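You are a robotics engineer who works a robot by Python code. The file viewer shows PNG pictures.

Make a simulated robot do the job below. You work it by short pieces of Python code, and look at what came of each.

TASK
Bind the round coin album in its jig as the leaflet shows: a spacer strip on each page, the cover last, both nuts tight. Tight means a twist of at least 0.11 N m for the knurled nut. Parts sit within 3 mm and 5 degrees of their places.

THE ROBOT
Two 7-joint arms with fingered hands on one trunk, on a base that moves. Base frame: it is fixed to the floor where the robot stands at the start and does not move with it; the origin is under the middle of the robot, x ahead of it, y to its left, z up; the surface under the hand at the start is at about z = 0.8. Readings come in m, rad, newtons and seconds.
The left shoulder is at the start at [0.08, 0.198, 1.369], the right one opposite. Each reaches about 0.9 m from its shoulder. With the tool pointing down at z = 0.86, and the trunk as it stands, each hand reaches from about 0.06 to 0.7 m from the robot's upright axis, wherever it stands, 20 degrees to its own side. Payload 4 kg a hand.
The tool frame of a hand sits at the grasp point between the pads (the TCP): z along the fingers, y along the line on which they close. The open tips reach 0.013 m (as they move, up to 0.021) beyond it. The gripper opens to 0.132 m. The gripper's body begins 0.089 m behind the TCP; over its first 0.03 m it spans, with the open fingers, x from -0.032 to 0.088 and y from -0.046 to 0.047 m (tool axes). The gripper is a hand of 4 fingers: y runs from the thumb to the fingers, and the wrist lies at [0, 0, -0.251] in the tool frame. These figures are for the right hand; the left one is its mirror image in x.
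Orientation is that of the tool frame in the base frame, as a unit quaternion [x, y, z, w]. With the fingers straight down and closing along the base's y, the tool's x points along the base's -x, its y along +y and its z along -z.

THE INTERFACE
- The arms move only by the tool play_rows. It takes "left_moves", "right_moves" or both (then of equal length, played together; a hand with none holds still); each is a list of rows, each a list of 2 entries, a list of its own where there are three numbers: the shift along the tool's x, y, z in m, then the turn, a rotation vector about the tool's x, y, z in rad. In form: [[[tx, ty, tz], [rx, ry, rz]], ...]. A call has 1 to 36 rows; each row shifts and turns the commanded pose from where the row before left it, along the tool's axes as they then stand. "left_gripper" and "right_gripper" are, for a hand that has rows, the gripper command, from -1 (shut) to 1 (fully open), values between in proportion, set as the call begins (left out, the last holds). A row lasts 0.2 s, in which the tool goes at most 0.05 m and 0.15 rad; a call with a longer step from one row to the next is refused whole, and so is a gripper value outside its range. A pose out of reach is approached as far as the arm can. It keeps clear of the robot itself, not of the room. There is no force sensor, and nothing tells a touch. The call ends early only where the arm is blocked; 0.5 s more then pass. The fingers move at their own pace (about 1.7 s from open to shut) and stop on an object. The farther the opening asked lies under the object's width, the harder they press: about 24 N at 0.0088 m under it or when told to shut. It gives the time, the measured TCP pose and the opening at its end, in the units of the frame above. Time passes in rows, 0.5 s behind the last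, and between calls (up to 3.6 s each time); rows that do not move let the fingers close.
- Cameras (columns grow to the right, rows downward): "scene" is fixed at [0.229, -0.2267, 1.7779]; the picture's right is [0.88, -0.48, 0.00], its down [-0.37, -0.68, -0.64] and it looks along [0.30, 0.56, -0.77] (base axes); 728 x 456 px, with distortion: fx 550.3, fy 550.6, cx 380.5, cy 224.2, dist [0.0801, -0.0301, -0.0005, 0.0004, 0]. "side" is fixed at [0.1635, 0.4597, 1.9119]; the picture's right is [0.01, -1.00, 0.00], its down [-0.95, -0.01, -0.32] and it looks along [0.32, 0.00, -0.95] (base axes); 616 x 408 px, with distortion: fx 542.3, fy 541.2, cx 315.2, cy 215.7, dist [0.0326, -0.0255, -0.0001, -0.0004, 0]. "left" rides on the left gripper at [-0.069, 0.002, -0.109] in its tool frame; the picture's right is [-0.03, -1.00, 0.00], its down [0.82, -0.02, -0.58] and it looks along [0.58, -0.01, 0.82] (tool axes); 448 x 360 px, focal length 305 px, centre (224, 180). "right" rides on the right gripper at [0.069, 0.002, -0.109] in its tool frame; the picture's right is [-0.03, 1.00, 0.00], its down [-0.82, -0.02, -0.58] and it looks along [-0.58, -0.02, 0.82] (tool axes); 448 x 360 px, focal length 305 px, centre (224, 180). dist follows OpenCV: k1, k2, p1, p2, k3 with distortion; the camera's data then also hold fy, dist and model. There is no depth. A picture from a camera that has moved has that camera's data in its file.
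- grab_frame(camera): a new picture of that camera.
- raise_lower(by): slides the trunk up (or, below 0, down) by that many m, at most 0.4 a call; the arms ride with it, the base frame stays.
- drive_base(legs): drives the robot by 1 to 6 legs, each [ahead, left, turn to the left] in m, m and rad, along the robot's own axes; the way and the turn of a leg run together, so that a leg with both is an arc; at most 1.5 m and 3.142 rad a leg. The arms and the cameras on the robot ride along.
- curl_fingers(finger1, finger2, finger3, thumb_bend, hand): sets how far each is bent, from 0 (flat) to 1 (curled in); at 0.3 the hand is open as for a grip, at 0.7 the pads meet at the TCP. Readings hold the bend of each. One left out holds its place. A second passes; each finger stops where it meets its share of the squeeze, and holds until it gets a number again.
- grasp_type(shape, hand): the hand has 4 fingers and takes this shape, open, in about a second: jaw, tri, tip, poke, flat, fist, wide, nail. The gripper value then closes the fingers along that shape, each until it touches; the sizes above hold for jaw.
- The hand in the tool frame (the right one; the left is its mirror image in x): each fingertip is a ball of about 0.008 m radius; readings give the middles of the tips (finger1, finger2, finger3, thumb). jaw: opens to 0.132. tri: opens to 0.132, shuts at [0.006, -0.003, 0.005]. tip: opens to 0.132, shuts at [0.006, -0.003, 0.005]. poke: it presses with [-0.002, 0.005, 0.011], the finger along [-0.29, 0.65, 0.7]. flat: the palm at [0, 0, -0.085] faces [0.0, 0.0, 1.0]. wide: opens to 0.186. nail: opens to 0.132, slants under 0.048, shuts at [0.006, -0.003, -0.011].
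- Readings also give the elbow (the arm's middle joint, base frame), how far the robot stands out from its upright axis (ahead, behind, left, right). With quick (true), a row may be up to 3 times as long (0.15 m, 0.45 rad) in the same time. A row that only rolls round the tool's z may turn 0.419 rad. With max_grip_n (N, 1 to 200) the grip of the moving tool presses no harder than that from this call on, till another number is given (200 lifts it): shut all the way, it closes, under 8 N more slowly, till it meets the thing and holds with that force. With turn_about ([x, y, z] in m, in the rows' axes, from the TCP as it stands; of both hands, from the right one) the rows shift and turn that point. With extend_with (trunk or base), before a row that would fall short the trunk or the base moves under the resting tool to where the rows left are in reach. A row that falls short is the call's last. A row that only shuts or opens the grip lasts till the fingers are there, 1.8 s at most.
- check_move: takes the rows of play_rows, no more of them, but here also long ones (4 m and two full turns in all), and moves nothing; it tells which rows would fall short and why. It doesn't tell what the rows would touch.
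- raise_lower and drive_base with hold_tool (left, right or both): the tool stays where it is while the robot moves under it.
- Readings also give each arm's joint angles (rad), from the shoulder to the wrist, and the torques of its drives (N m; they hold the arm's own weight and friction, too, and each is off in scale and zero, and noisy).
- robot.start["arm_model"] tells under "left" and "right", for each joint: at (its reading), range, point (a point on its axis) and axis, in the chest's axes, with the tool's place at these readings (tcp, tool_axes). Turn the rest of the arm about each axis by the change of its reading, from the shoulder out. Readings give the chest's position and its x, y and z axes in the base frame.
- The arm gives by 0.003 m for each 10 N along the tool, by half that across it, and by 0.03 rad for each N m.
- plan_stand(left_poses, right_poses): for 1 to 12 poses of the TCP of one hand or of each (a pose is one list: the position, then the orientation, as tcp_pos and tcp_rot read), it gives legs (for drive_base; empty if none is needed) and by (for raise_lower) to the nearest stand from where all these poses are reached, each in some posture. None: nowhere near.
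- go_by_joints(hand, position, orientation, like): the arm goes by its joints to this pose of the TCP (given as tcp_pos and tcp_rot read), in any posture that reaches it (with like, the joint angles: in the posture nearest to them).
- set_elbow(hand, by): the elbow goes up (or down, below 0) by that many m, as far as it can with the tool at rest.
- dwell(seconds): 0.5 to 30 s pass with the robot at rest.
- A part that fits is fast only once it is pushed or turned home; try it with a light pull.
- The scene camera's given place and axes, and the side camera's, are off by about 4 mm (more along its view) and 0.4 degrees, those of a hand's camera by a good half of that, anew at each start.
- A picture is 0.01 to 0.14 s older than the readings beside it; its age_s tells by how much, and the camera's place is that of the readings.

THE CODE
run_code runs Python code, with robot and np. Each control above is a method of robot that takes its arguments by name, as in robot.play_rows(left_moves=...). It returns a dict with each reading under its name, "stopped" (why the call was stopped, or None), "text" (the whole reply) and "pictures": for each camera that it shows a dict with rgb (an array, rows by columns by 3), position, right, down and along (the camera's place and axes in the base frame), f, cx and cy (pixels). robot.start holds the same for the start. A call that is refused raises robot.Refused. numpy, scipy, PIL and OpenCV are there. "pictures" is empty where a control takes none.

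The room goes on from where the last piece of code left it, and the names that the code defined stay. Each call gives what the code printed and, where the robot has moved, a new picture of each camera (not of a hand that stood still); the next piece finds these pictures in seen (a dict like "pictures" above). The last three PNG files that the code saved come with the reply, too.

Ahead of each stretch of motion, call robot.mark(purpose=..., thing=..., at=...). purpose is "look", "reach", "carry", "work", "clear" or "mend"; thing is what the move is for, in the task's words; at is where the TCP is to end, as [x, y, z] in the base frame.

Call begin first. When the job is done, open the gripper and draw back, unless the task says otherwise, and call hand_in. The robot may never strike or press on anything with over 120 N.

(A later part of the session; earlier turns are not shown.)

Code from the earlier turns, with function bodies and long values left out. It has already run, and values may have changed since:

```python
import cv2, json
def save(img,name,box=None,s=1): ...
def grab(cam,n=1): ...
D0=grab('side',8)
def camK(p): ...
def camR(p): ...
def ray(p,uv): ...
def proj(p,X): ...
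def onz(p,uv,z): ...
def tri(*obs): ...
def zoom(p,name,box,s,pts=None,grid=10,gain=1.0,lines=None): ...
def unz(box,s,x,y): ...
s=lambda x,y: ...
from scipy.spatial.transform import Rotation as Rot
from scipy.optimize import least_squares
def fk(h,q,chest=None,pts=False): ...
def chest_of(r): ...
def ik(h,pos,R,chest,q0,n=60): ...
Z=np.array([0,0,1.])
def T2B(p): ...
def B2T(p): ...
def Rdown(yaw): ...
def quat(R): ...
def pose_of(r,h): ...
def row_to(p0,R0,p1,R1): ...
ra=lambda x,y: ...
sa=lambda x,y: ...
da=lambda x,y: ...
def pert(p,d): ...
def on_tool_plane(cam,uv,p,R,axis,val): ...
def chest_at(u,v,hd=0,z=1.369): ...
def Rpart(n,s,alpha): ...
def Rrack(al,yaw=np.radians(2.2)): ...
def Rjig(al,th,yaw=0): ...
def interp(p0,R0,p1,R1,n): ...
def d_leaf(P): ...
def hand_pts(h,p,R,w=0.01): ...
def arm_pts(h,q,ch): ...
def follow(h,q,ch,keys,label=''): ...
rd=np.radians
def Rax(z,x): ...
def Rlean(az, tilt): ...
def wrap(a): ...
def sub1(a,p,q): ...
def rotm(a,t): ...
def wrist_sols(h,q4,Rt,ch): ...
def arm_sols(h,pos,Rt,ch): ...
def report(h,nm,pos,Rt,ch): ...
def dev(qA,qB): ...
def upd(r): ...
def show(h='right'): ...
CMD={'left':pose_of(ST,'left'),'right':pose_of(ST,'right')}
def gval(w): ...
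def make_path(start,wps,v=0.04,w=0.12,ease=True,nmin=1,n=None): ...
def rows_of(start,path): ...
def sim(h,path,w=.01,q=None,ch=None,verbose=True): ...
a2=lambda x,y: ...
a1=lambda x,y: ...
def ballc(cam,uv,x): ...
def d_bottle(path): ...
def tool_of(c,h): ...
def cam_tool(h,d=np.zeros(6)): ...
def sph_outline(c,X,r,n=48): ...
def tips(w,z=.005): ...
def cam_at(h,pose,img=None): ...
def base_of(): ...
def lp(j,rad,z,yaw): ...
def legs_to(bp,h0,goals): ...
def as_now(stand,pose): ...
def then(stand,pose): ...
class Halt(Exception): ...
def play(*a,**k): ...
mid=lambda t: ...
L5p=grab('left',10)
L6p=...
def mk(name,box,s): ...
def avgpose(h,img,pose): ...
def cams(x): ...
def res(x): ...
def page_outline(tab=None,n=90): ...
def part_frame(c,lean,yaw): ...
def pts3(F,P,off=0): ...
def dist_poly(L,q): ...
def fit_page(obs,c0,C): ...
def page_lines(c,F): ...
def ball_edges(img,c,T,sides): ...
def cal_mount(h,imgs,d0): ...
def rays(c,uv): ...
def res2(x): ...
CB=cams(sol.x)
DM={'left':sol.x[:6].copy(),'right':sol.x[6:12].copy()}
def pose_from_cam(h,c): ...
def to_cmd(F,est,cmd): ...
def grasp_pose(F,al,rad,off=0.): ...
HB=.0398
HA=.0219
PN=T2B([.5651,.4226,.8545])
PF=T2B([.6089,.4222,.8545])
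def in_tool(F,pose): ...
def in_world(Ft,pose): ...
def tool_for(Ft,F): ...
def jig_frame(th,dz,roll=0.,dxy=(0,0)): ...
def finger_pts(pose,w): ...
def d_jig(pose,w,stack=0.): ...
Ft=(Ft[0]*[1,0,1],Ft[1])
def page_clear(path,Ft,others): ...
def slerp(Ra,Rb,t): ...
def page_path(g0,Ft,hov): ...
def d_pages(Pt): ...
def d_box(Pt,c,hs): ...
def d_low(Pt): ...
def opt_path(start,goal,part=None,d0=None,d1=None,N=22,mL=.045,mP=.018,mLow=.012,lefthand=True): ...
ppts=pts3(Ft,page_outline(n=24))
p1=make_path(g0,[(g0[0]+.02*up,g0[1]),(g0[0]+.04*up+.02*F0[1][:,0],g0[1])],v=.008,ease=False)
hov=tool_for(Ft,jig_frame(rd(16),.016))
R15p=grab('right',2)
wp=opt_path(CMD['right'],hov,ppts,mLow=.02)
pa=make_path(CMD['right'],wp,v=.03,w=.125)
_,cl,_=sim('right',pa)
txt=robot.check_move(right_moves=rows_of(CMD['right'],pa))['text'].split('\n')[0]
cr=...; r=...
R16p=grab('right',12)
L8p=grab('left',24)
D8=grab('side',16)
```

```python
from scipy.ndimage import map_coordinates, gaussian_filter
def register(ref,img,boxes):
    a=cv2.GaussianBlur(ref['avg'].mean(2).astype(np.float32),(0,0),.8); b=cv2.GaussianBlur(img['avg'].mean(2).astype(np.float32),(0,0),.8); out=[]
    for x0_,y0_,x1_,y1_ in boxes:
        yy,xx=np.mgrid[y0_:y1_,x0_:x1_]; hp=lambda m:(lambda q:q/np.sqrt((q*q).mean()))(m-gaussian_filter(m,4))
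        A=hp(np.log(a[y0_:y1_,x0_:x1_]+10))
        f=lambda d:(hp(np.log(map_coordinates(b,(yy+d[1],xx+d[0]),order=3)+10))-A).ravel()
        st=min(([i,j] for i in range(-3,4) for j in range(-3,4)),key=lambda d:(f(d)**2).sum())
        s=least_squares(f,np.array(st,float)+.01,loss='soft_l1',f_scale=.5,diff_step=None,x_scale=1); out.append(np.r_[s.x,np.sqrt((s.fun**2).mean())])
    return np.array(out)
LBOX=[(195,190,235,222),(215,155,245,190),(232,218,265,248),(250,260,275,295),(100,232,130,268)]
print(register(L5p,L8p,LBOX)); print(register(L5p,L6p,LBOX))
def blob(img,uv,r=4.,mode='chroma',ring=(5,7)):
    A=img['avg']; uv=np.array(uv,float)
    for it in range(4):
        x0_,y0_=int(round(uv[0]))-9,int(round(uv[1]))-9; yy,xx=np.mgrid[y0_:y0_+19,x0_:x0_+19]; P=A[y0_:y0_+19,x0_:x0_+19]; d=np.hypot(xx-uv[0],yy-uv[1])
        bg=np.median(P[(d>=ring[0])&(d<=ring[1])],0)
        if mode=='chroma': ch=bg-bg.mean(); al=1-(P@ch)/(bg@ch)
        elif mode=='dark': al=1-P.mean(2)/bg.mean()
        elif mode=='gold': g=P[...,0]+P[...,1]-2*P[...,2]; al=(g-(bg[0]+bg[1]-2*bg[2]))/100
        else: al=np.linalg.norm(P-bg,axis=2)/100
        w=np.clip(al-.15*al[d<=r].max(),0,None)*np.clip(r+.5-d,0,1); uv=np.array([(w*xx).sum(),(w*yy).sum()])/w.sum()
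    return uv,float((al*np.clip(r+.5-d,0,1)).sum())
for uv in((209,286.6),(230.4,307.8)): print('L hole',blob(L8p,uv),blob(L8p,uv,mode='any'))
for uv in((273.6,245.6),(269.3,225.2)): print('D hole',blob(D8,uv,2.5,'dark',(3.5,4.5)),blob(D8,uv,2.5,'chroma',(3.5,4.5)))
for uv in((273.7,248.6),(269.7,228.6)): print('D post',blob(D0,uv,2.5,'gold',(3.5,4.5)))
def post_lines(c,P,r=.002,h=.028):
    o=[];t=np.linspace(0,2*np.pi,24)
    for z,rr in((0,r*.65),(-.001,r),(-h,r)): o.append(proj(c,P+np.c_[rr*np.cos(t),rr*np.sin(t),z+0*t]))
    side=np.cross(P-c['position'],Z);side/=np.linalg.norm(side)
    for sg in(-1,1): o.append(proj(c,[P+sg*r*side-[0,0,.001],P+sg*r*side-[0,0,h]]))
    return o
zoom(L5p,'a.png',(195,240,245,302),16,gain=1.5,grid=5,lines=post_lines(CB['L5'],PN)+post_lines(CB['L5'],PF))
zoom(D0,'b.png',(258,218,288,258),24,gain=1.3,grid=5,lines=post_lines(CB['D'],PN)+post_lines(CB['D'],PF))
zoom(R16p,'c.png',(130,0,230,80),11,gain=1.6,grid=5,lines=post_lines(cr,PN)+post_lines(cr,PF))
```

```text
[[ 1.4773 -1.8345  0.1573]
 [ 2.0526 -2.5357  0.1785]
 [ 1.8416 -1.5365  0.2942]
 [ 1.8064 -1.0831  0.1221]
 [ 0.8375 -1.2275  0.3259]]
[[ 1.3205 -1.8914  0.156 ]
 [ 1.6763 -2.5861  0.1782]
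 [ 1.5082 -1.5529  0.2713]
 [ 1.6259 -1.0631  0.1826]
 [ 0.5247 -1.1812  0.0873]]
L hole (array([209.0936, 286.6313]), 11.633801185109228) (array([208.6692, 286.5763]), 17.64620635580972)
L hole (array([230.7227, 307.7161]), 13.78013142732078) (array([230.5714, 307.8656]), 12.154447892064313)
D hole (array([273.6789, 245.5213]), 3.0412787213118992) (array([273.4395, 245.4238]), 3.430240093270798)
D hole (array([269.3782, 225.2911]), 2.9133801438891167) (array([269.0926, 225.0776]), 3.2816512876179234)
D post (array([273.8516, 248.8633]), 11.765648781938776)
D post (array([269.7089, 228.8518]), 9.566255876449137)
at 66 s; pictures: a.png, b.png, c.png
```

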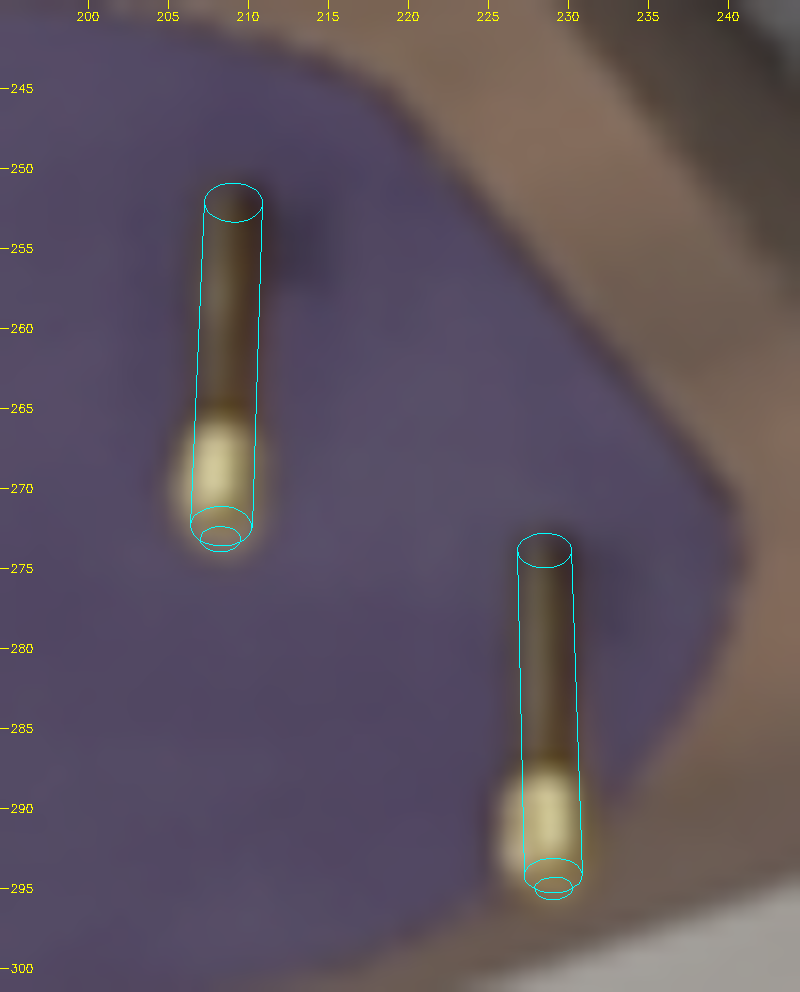

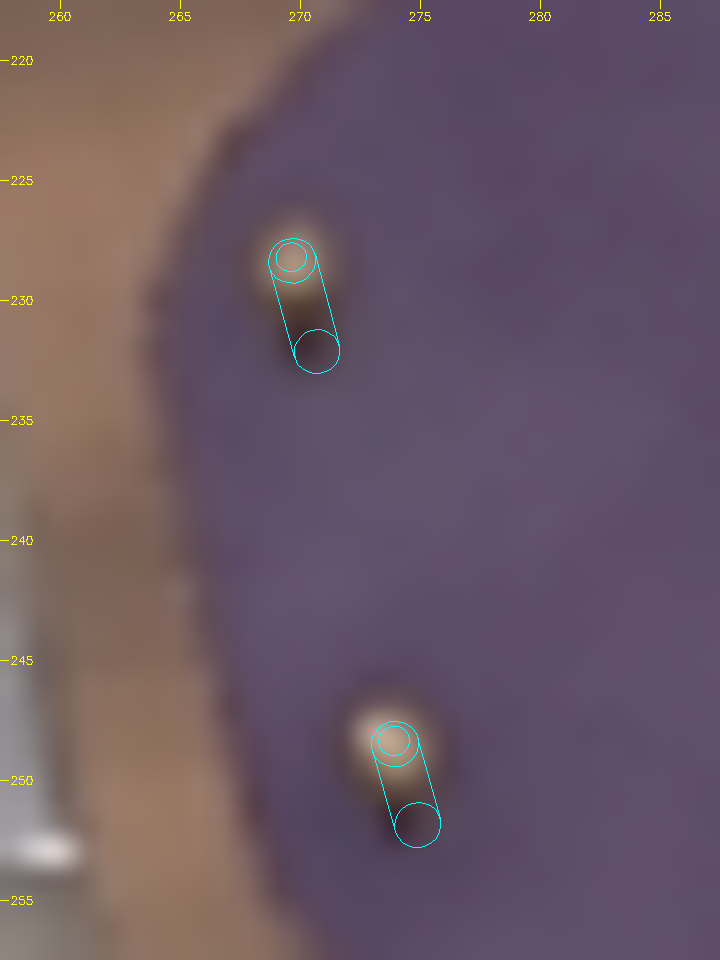

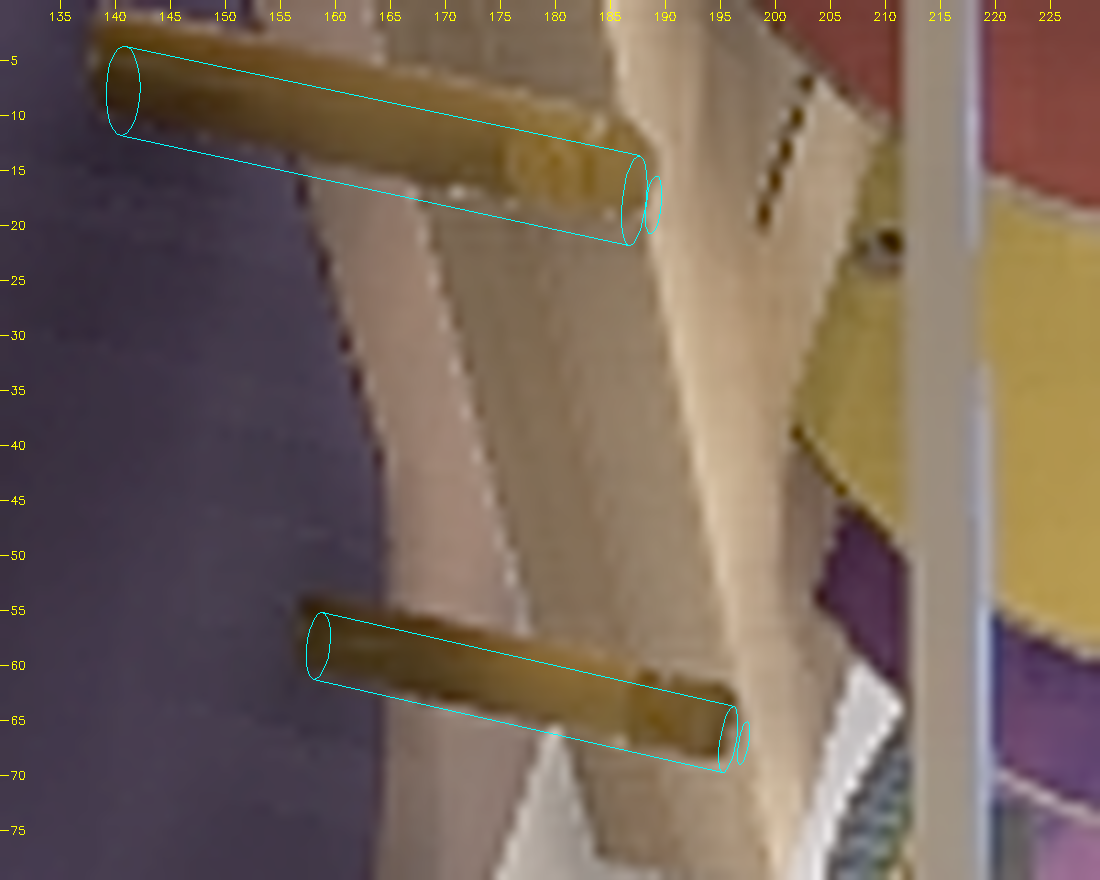

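```python
LBOX=[((195,190,235,222),.812),((215,155,245,190),.815),((232,218,265,248),.803),((250,260,275,295),.815),((100,232,130,268),.812),((275,285,293,308),.806)]
def left_cam(img,boxes=None):
    boxes=boxes or LBOX; sh=register(L5p,img,[b for b,_ in boxes]); c0=CB['L5']
    cen=np.array([[(b[0]+b[2]-1)/2,(b[1]+b[3]-1)/2] for b,_ in boxes]); X=np.array([onz(c0,uv,z) for uv,(_,z) in zip(cen,boxes)])
    w=1/(.08+sh[:,2]*.5+5*np.maximum(sh[:,2]-.45,0))
    s=least_squares(lambda d:np.r_[((proj(pert(c0,d),X)-cen-sh[:,:2])*w[:,None]).ravel(),d[:3]/.003,d[3:]/.006],np.zeros(6),x_scale=.002,loss='soft_l1')
    c=pert(c0,s.x); c['cx']=c['cx']-.4; c['cy']=c['cy']-.05; c['rgb']=img['rgb'];c['avg']=img['avg']
    print('left reg',np.round(sh[:,2],2),np.round(np.abs(s.fun[:2*len(boxes)]).max(),1)); return c
cD=dict(CB['D']); cD['cx']-=.15; cD['cy']-=.1
TH_=.0022
def holes(F,off=TH_/2): return pts3(F,np.array([[HA,HB],[-HA,HB]]),off)
def pertF(F,d): return F[0]+d[:3],Rot.from_rotvec(d[3:6]).as_matrix()@F[1]
def fit_hover(Ft,cl,hl,hd,posts_r,line_r,sag=.05,inpl=.002,rot=.03,face=0.):
    """Ft: prior of the part in the tool; returns part frame (world), tool pose (world)"""
    def parts(x):
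        pose=pertF(CMD['right'],x[6:12]); Ft2=(Ft[0]+x[:3],Ft[1]); pin=np.array([0,0,.005]); Rd=Rot.from_rotvec(x[3:6]).as_matrix()
        Ft2=(pin+Rd@(Ft2[0]-pin),Rd@Ft[1]); return pose,Ft2,in_world(Ft2,pose)
    def r_(x):
        pose,Ft2,F=parts(x); c=cam_at('right',pose); H=holes(F); e=[x[:3]/[inpl,.0005,inpl],x[3:6]/[sag,rot,.015],x[6:9]/.002,x[9:12]/.005]
        for k in(0,1):
            if hl and hl[k] is not None: e.append((proj(cl,H[k])[0]-hl[k])/.25)
            if hd and hd[k] is not None: e.append((proj(cD,H[k])[0]-hd[k])/.2)
        for P,uv in posts_r: e.append((proj(c,P)[0]-uv)/.5)
        for uv,dep in line_r:
            o,v=ray(c,uv); e.append([(o+v*dep-F[0])@F[1][:,1]/.00025])
        if face is not None: e.append([((c['position']-F[0])@F[1][:,1]-face)/.002])
        return np.concatenate(e)
    s=least_squares(r_,np.zeros(12),x_scale=.002); pose,Ft2,F=parts(s.x)
    print('fit',np.round(s.x[:3]*1e3,1),np.round(np.degrees(s.x[3:6]),1),'tool',np.round(B2T(s.x[6:9])*1e3,1),np.round(B2T(s.x[9:12])*1e3),'res',np.round(s.fun[12:],1))
    H=holes(F,0); n=B2T(F[1][:,1]); print('holes - tips mm',np.round(B2T(H[0]-PN)*1e3,2),np.round(B2T(H[1]-PF)*1e3,2),'tilt',np.round(np.degrees(np.arctan2(n[1],n[2])),1),'roll',np.round(np.degrees(np.arcsin(n[0])),1))
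    return F,pose,Ft2
cl=left_cam(L8p)
ua=lambda x,y:np.array(unz((130,0),13,x,y))
posts_r=[(PN,ua(772,205)),(PF,ua(868,852)),(PN-[0,0,.0277],ua(128,78)),(PF-[0,0,.0277],ua(368,745))]
line_r=[((215.2,10),.10),((215.9,70),.105),((217.8,200),.13)]
F,pose,Ft2=fit_hover(Ft,cl,[(208.9,286.6),(230.6,307.8)],[(273.6,245.5),(269.3,225.2)],posts_r,line_r,face=.0015)
zoom(L8p,'a.png',(130,240,260,360),8,gain=1.5,lines=post_lines(cl,PN)+post_lines(cl,PF)+[proj(cl,pts3(F,page_outline(),TH_/2))],pts=proj(cl,holes(F)))
zoom(D8,'b.png',(250,195,335,280),10,lines=[proj(cD,pts3(F,page_outline(),TH_/2))],pts=proj(cD,holes(F)))
```

```text
left reg [0.16 0.18 0.29 0.12 0.33 0.14] 1.3
fit [-0.4 -0.1 -1. ] [1.3 0.3 1.1] tool [ 1.7 -0.1 -0.2] [ 3. -3. -0.] res [ 0.1  0.6 -0.6 -0.1 -0.4 -0.4 -0.1  0.3 -1.3  0.5  0.4  0.6  1.2 -0.6  0.1 -0.5  0.6  0.2 -0.5 -0.6]
holes - tips mm [ 1.07 -1.2  15.61] [ 1.05 -1.38 14.41] tilt 16.1 roll 1.7
at 66 s; pictures: a.png, b.png
```

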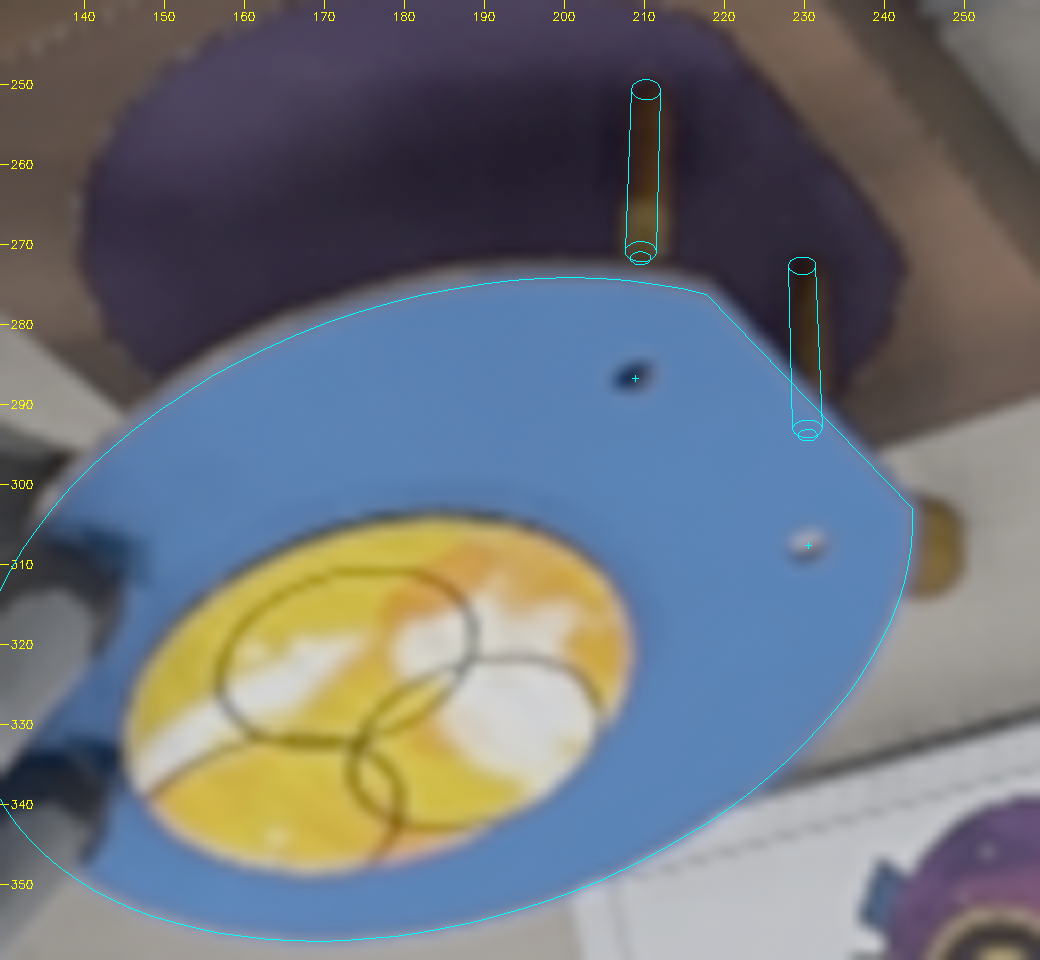

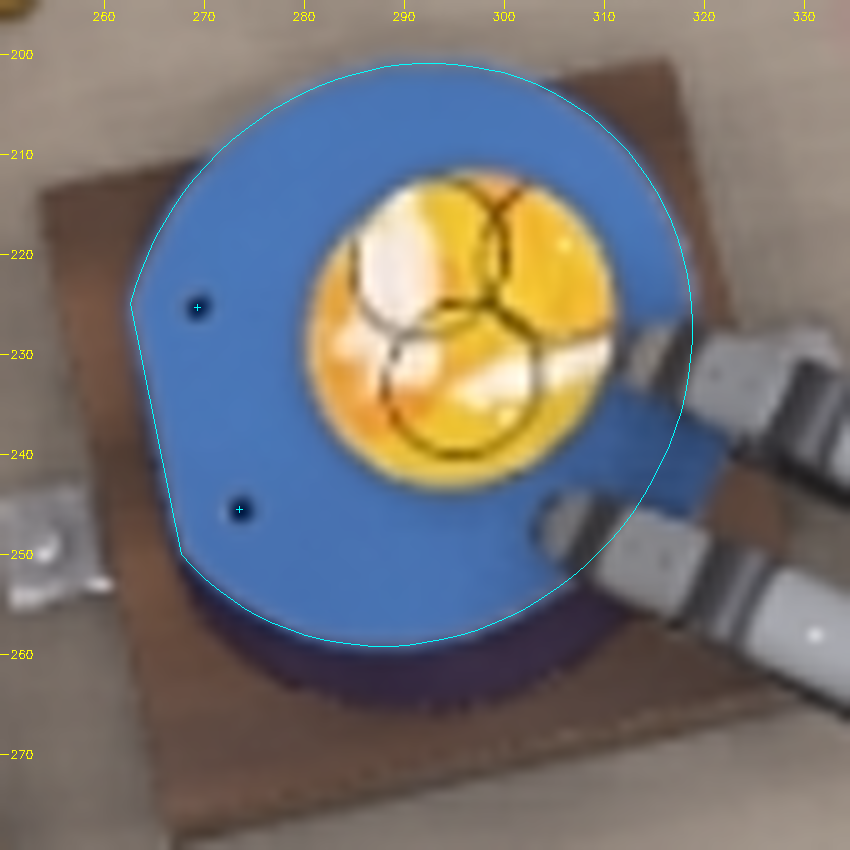

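```python
_lc=left_cam
def left_cam(img,boxes=None):
    c=_lc(img,boxes); c['cx']+=.4; return c
cl=left_cam(L8p)
F,pose,Ft2=fit_hover(Ft,cl,[(208.9,286.6),(230.6,307.8)],[(273.6,245.5),(269.3,225.2)],posts_r,line_r,face=.0015)
def cmd_for(F,pose,Fgoal):
    """commanded pose that takes the part from F to Fgoal"""
    Rd=Fgoal[1]@F[1].T; p,R=CMD['right']
    return p+(Fgoal[0]+Rd@(pose[0]-F[0])-pose[0]),Rd@R
Fg=jig_frame(rd(17),.0035,rd(1.2)); tg=cmd_for(F,pose,Fg); print(B2T(tg[0]-CMD['right'][0]),d_jig(tool_for(Ft2,jig_frame(rd(17),-.007,rd(1.2))),.012))
r=play(right=make_path(CMD['right'],[tg],n=4)+[tg])
def look3(tag=''):
    global Rp,Lp,Dp,cl
    Rp=grab('right',8); Lp=grab('left',16); Dp=grab('side',12); cl=left_cam(Lp)
look3()
zoom(Rp,'a.png',(140,0,240,90),11,gain=1.6,grid=5)
zoom(Lp,'b.png',(195,245,250,310),15,gain=1.5,grid=5,pts=proj(cl,holes(Fg)))
zoom(Dp,'c.png',(258,218,288,258),24,gain=1.2,grid=5,pts=proj(cD,holes(Fg)))
print(proj(cl,holes(Fg)),proj(cD,holes(Fg)))
```

```text
left reg [0.16 0.18 0.29 0.12 0.33 0.14] 1.3
fit [-0.4 -0.1 -1.2] [1.3 0.2 1.1] tool [ 1.6 -0.2 -0.1] [ 3. -3. -0.] res [ 0.5  0.7  0.1  0.3  0.1 -0.2  0.6  0.6 -1.3  0.5  0.4  0.5  1.2 -0.6  0.1 -0.5  0.6  0.2 -0.5 -0.6]
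holes - tips mm [ 0.86 -1.42 15.68] [ 0.84 -1.6  14.48] tilt 16.1 roll 1.7
[-0.0006  0.0017 -0.0106] 0.002627017196716281
right n 5 err mm [ 0.3 -0.5  0.2] mrad [ 2. -1. -6.] w 0.0001 q [0.049, -0.552, 0.183, 1.681, 1.735, -0.616, -1.749] t 67.0
left reg [0.16 0.18 0.31 0.14 0.53 0.15] 1.0
[[210.0793 275.877 ]
 [231.1971 297.2236]] [[273.4292 247.6487]
 [269.1727 227.5608]]
at 67 s; pictures: scene, right, side, a.png, b.png, c.png
```

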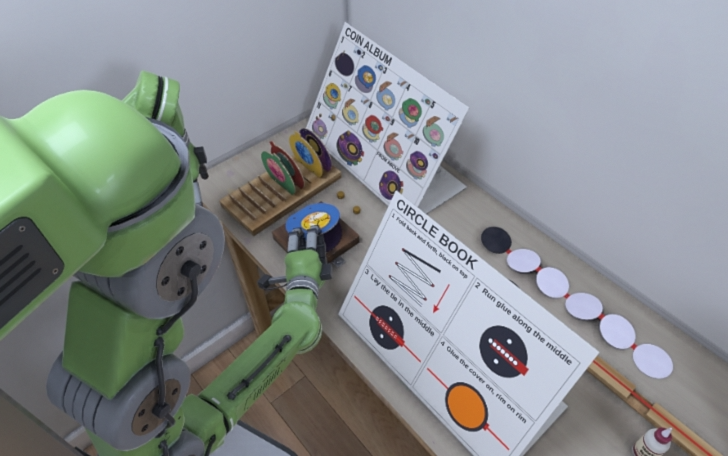

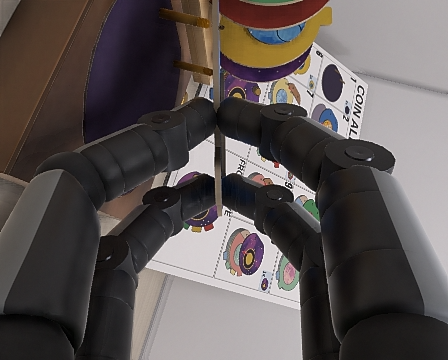

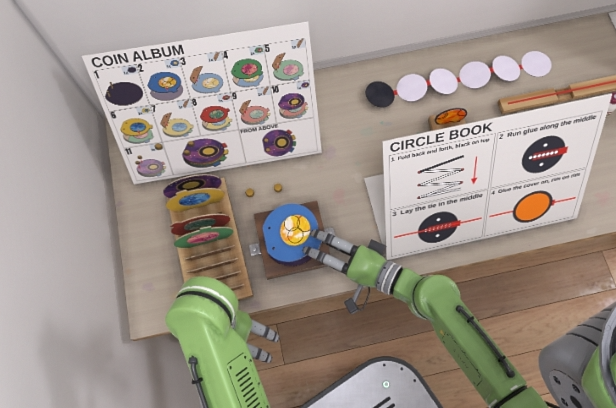

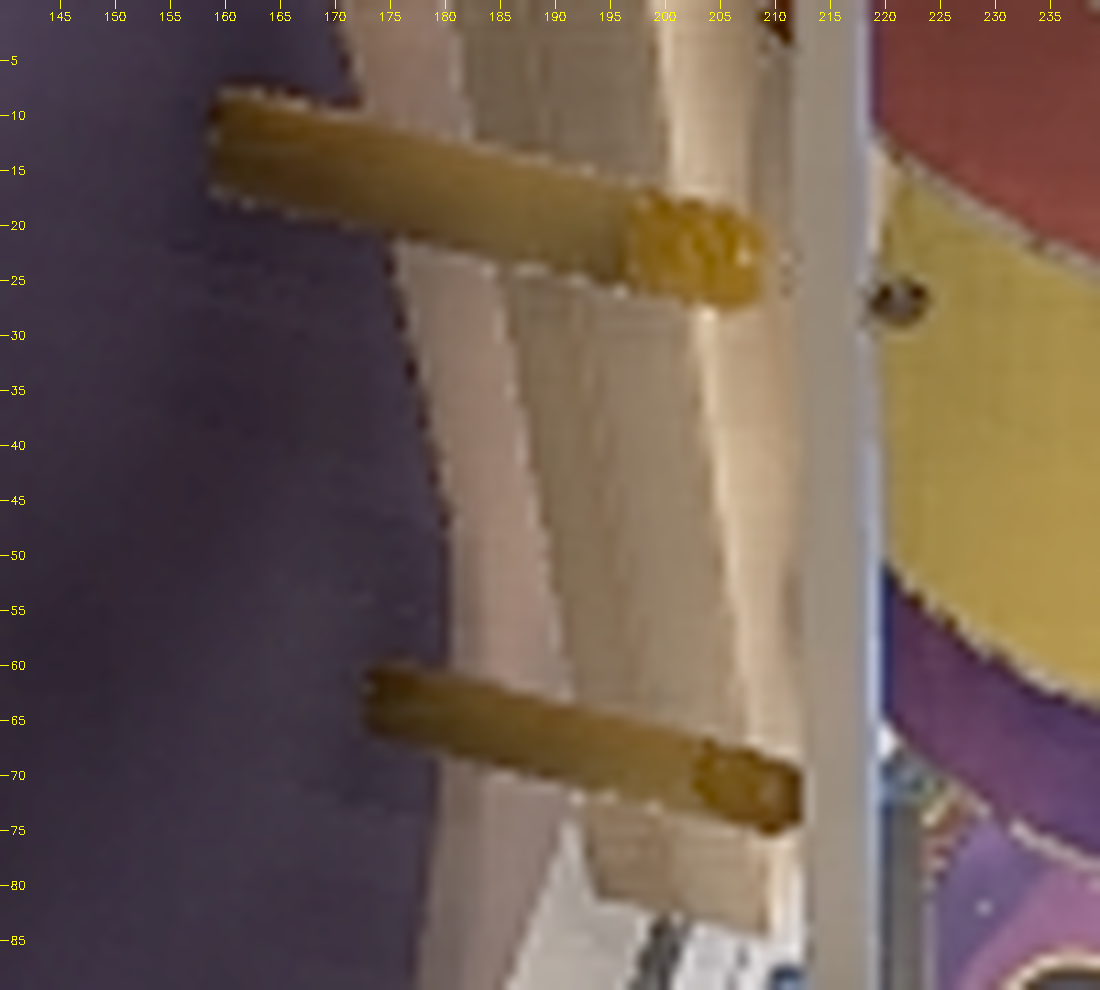

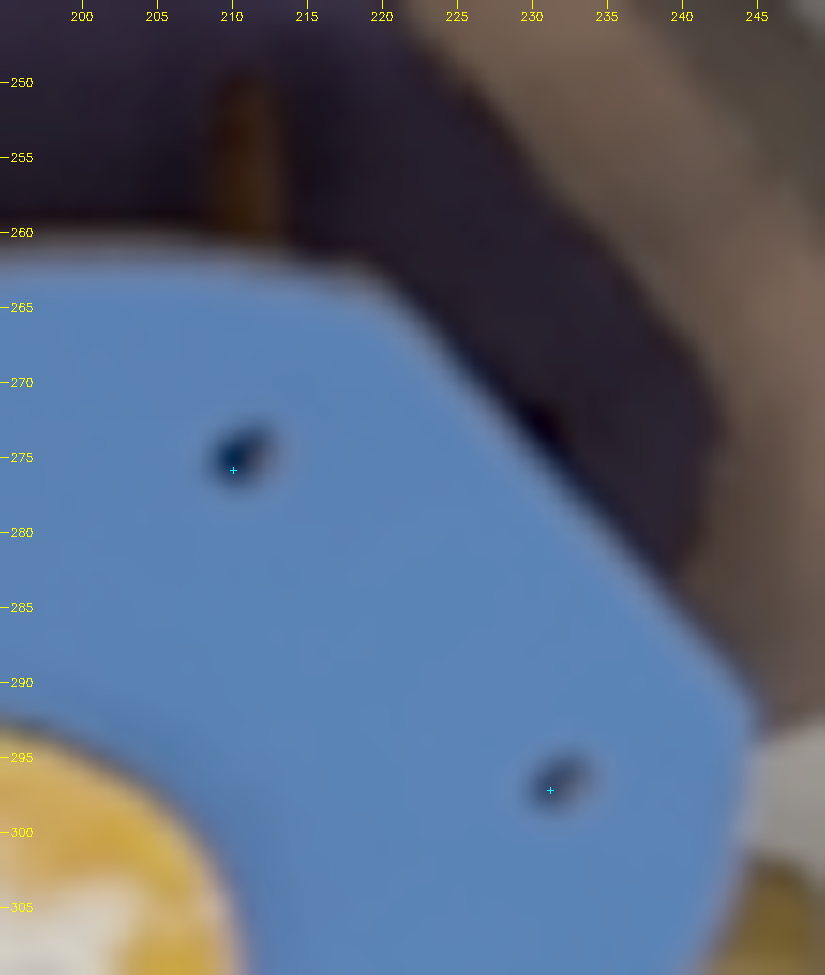

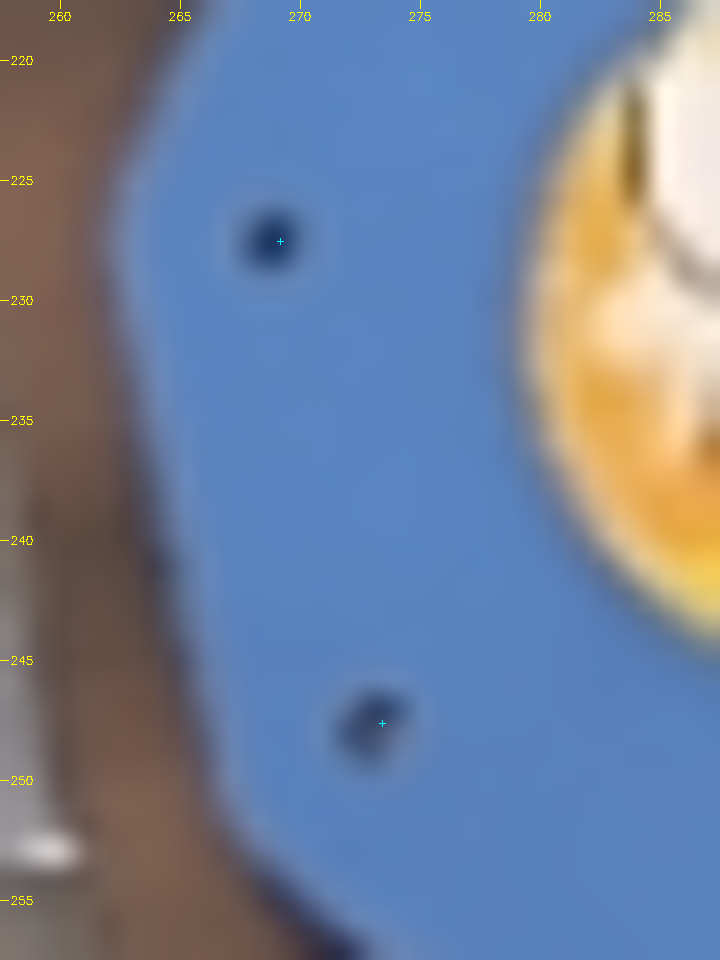

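```python
def holes_px(Fg,ml='chroma',md='chroma'):
    hl=[blob(Lp,uv,mode=ml)[0] for uv in proj(cl,holes(Fg))]; hd=[blob(Dp,uv,2.5,md,(3.5,4.5))[0] for uv in proj(cD,holes(Fg))]
    print('L',np.round(hl,2).tolist(),'D',np.round(hd,2).tolist()); return hl,hd
hl,hd=holes_px(Fg); holes_px(Fg,'any','any')
ua=lambda x,y:np.array(unz((140,0),11,x,y))
posts_r=[(PN,ua(764,266)),(PF,ua(803,802)),(PN-[0,0,.0277],ua(224,140)),(PF-[0,0,.0277],ua(379,697))]
line_r=[((215.1,10),.10),((215.9,70),.105),((217.8,200),.13)]
hl=[(210.8,275.0),(231.9,296.8)]; hd=[(273.05,247.7),(268.8,227.5)]
F,pose,Ft3=fit_hover(Ft2,cl,hl,hd,posts_r,line_r,face=.0015,inpl=.001,sag=.01)
print(proj(cam_at('right',pose),holes(F,0)))
```

```text
L [[211.13, 274.99], [232.17, 296.76]] D [[273.06, 247.85], [268.7, 227.5]]
L [[210.7, 274.93], [231.82, 296.68]] D [[272.98, 247.78], [268.85, 227.54]]
fit [ 0.4 -0.  -0. ] [ 0.  -0.1  0. ] tool [ 2.   0.5 -0.4] [ 0. -2.  0.] res [ 0.4  1.1 -0.1  0.  -0.2 -0.6  0.2  0.6 -0.1  0.2 -0.  -0.2  0.9  0.3 -0.5 -0.3  0.5  0.2 -0.3 -0.6]
holes - tips mm [0.23 0.81 3.42] [0.21 0.7  2.46] tilt 17.2 roll 1.4
[[215.4575  24.3595]
 [216.3248  72.5208]]
at 67 s; pictures: none, as the robot has not moved
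```

```python
p,R=CMD['right']; p1_=p+T2B([-.0002,-.0007,0])
r=play(right=[(p1_,R),(p1_-[0,0,.001],R),(p1_-[0,0,.003],R),(p1_-[0,0,.005],R),(p1_-[0,0,.005],R)])
look3(); Fg=jig_frame(rd(17),-.002,rd(1.4))
zoom(Rp,'a.png',(150,0,250,90),11,gain=1.6,grid=5)
zoom(Lp,'b.png',(195,245,250,310),15,gain=1.5,grid=5,pts=proj(cl,holes(Fg)))
zoom(Dp,'c.png',(258,218,288,258),24,gain=1.2,grid=5,pts=proj(cD,holes(Fg)))
```

```text
right n 5 err mm [-0.1 -0.  -0.5] mrad [ 2. -1. -6.] w 0.0001 q [0.052, -0.541, 0.169, 1.67, 1.759, -0.621, -1.777] t 68.2
left reg [0.16 0.18 0.31 0.13 0.64 0.15] 0.9
at 68 s; pictures: scene, right, side, a.png, b.png, c.png
```

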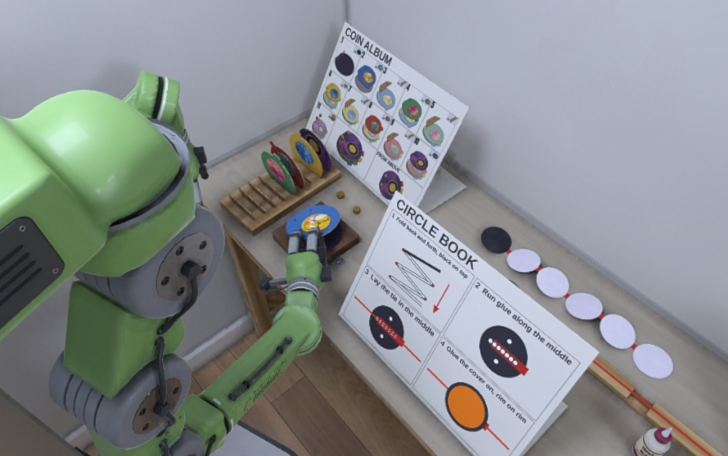

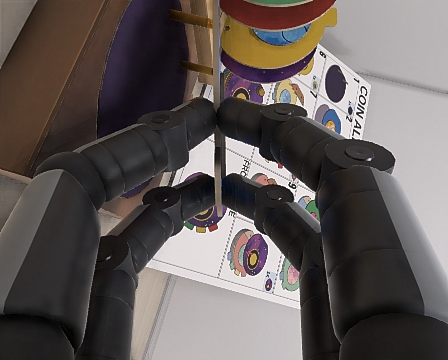

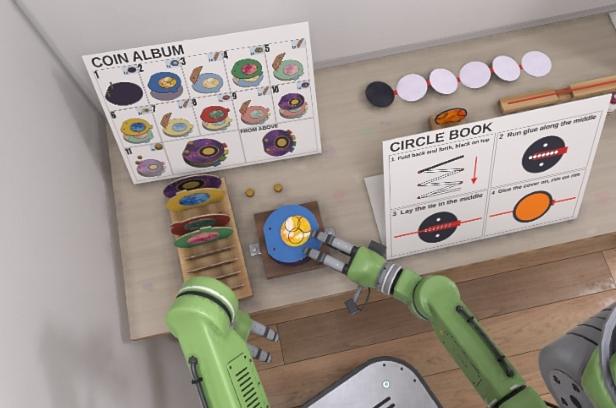

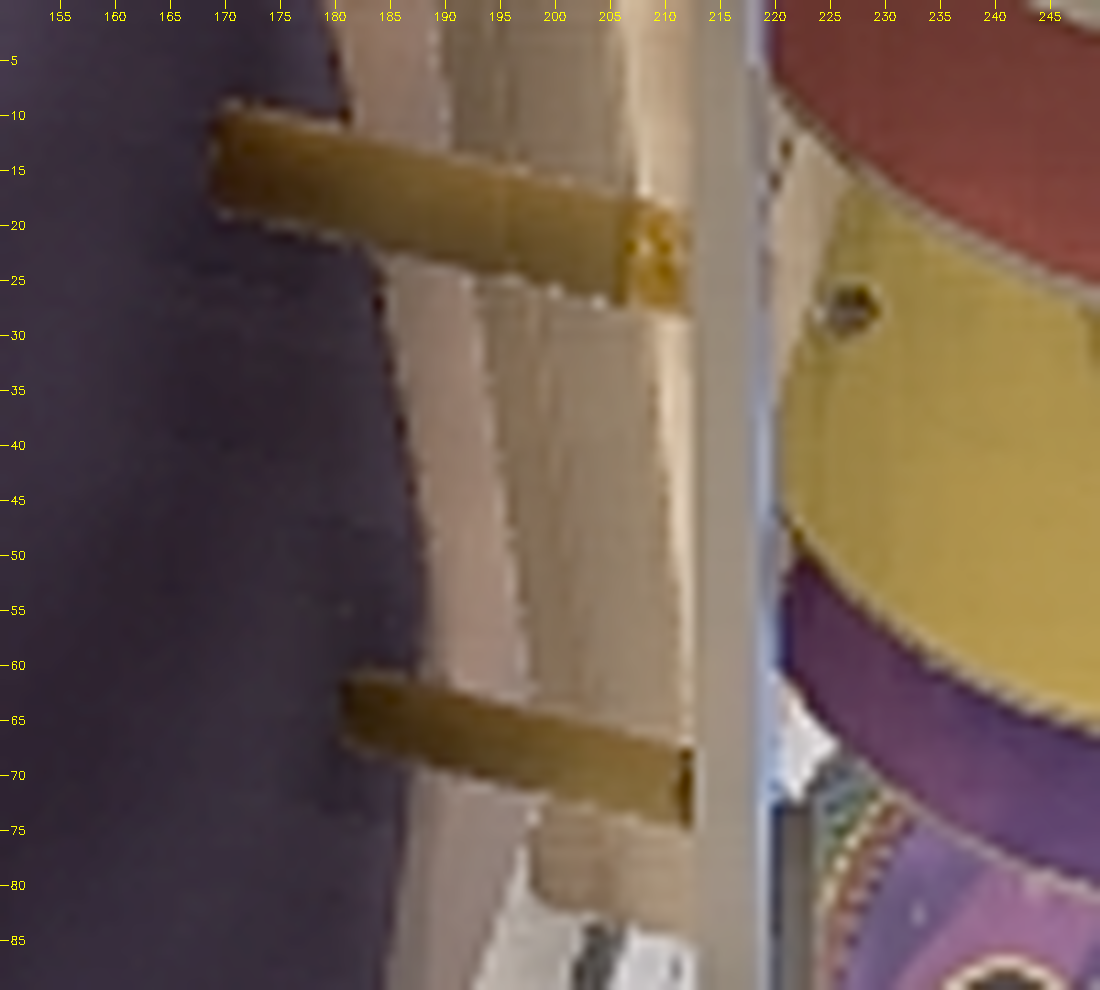

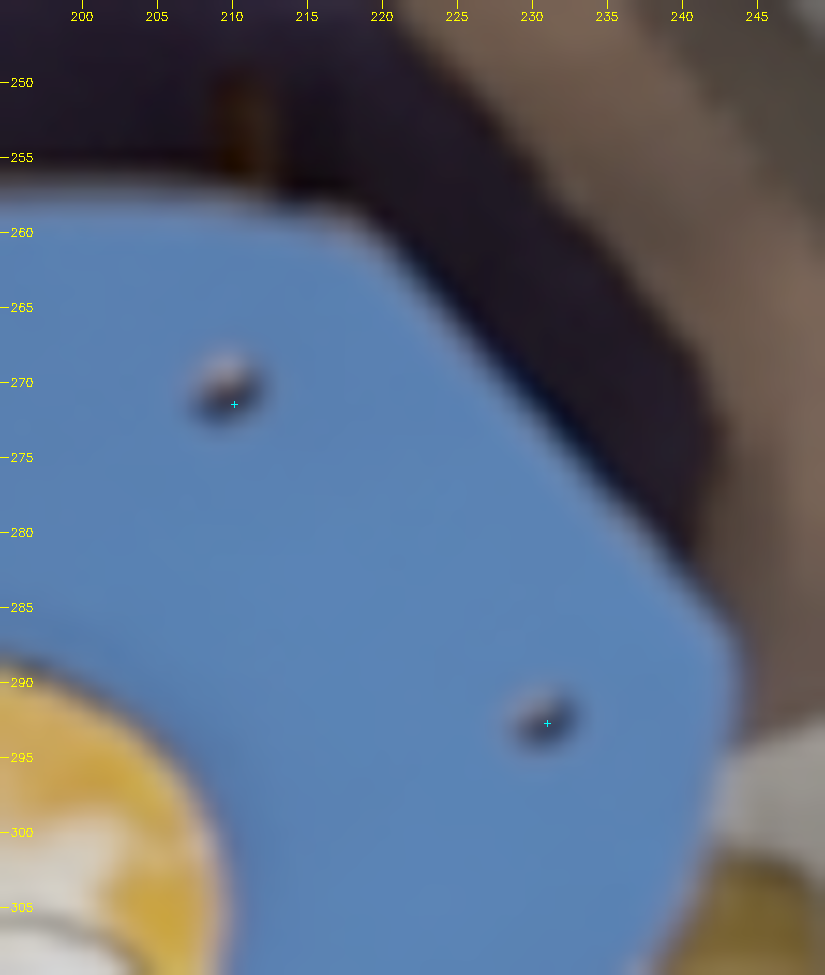

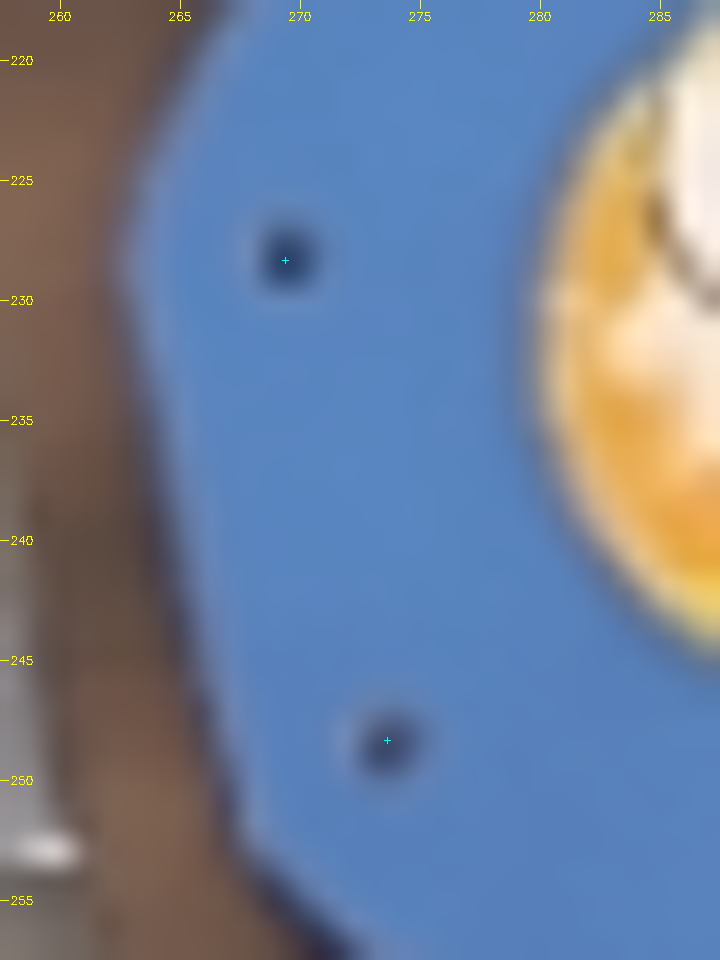

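```python
p,R=CMD['right']
r=play(right=[(p-[0,0,z],R) for z in(.0015,.003,.005)])
look3()
zoom(Rp,'a.png',(150,0,250,90),9,gain=1.6,grid=5)
zoom(Lp,'b.png',(180,240,260,310),10,gain=1.5,grid=5)
```

```text
right n 3 err mm [-0.9 -1.4  0.5] mrad [ 2. -2. -5.] w 0.0001 q [0.054, -0.531, 0.159, 1.658, 1.784, -0.621, -1.803] t 69.2
left reg [0.15 0.18 0.31 0.14 0.75 0.16] 1.0
at 69 s; pictures: scene, right, side, a.png, b.png
```

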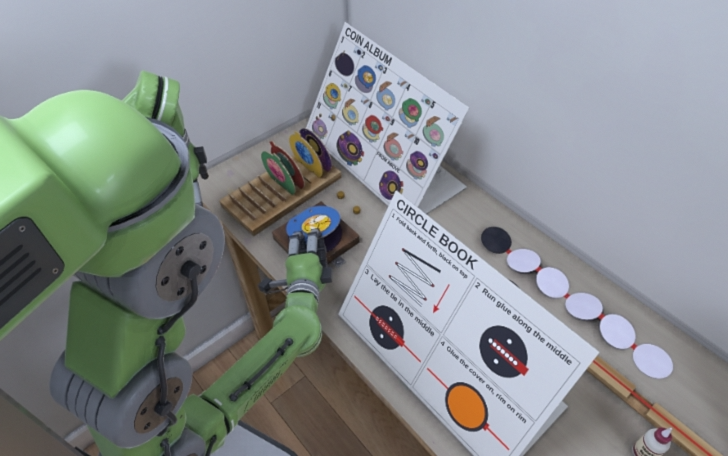

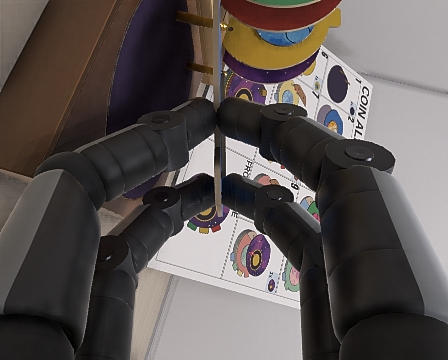

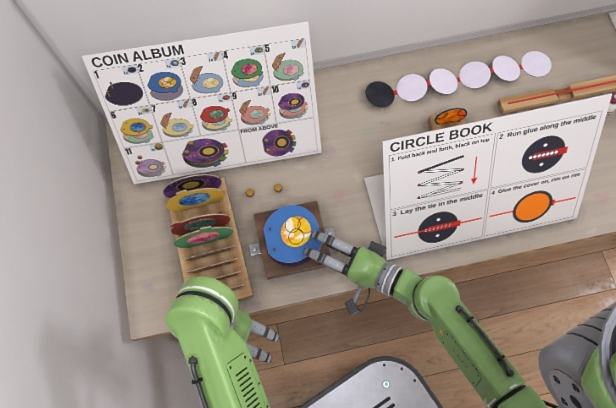

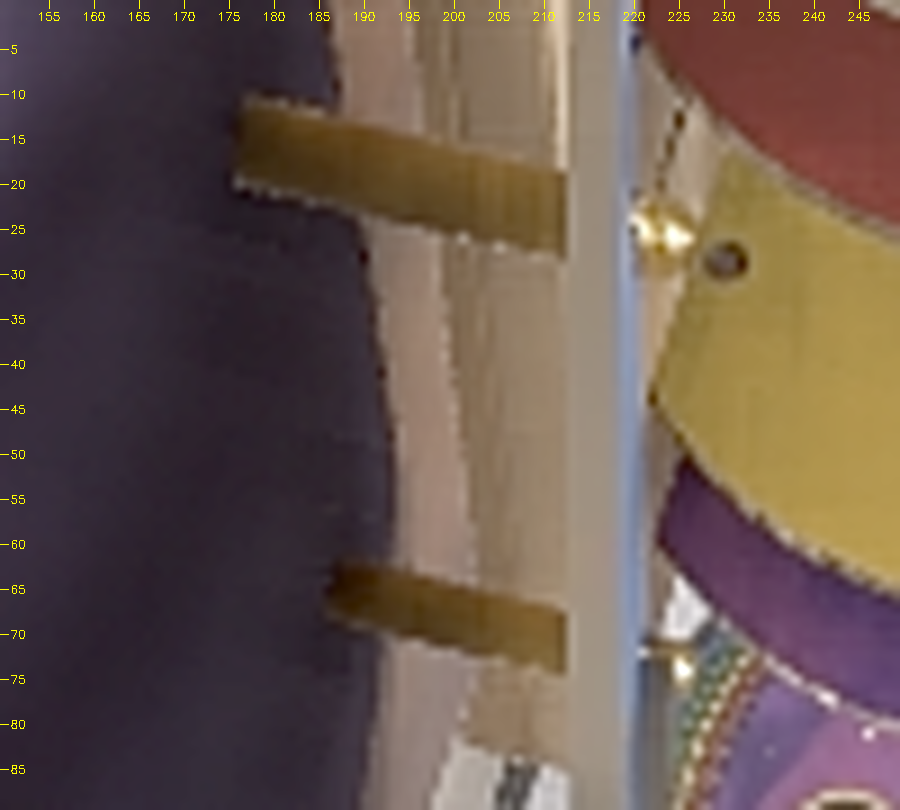

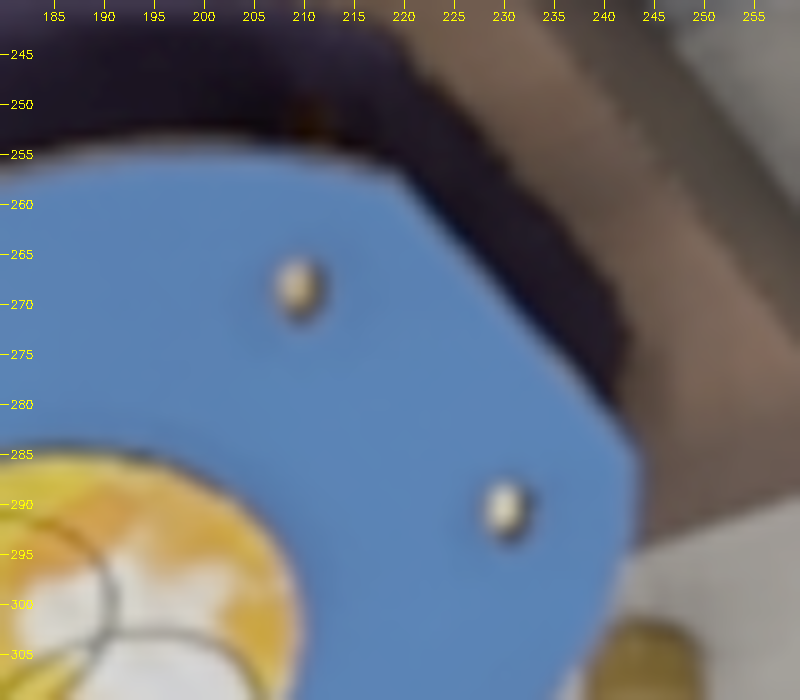

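```python
p,R=CMD['right']; bk=-R[:,2].copy(); bk[2]=0; bk/=np.linalg.norm(bk)
print(d_jig((p+T2B([.002,.0005,-.0004]),R),.012))
robot.mark(purpose='clear',thing='blue page',at=(p+.03*bk).tolist())
r=play(right=[(p,R)]*3+[(p+d*bk,R) for d in(.003,.006,.009,.013,.018,.025,.032)],rg=gval(.010))
look3()
zoom(Rp,'a.png',(60,0,330,240),4,gain=1.5)
zoom(Lp,'b.png',(110,210,290,340),6,gain=1.5)
zoom(Dp,'c.png',(245,190,345,285),9,gain=1.2)
```

```text
0.003020634737569205
right n 10 err mm [ 5.8  5.7 -1.3] mrad [ 2. -1. -6.] w 0.0098 q [0.14, -0.579, 0.147, 1.693, 1.813, -0.719, -1.81] t 72.3
left reg [0.15 0.19 0.29 0.11 0.61 0.15] 1.0
at 72 s; pictures: scene, right, side, a.png, b.png, c.png
```

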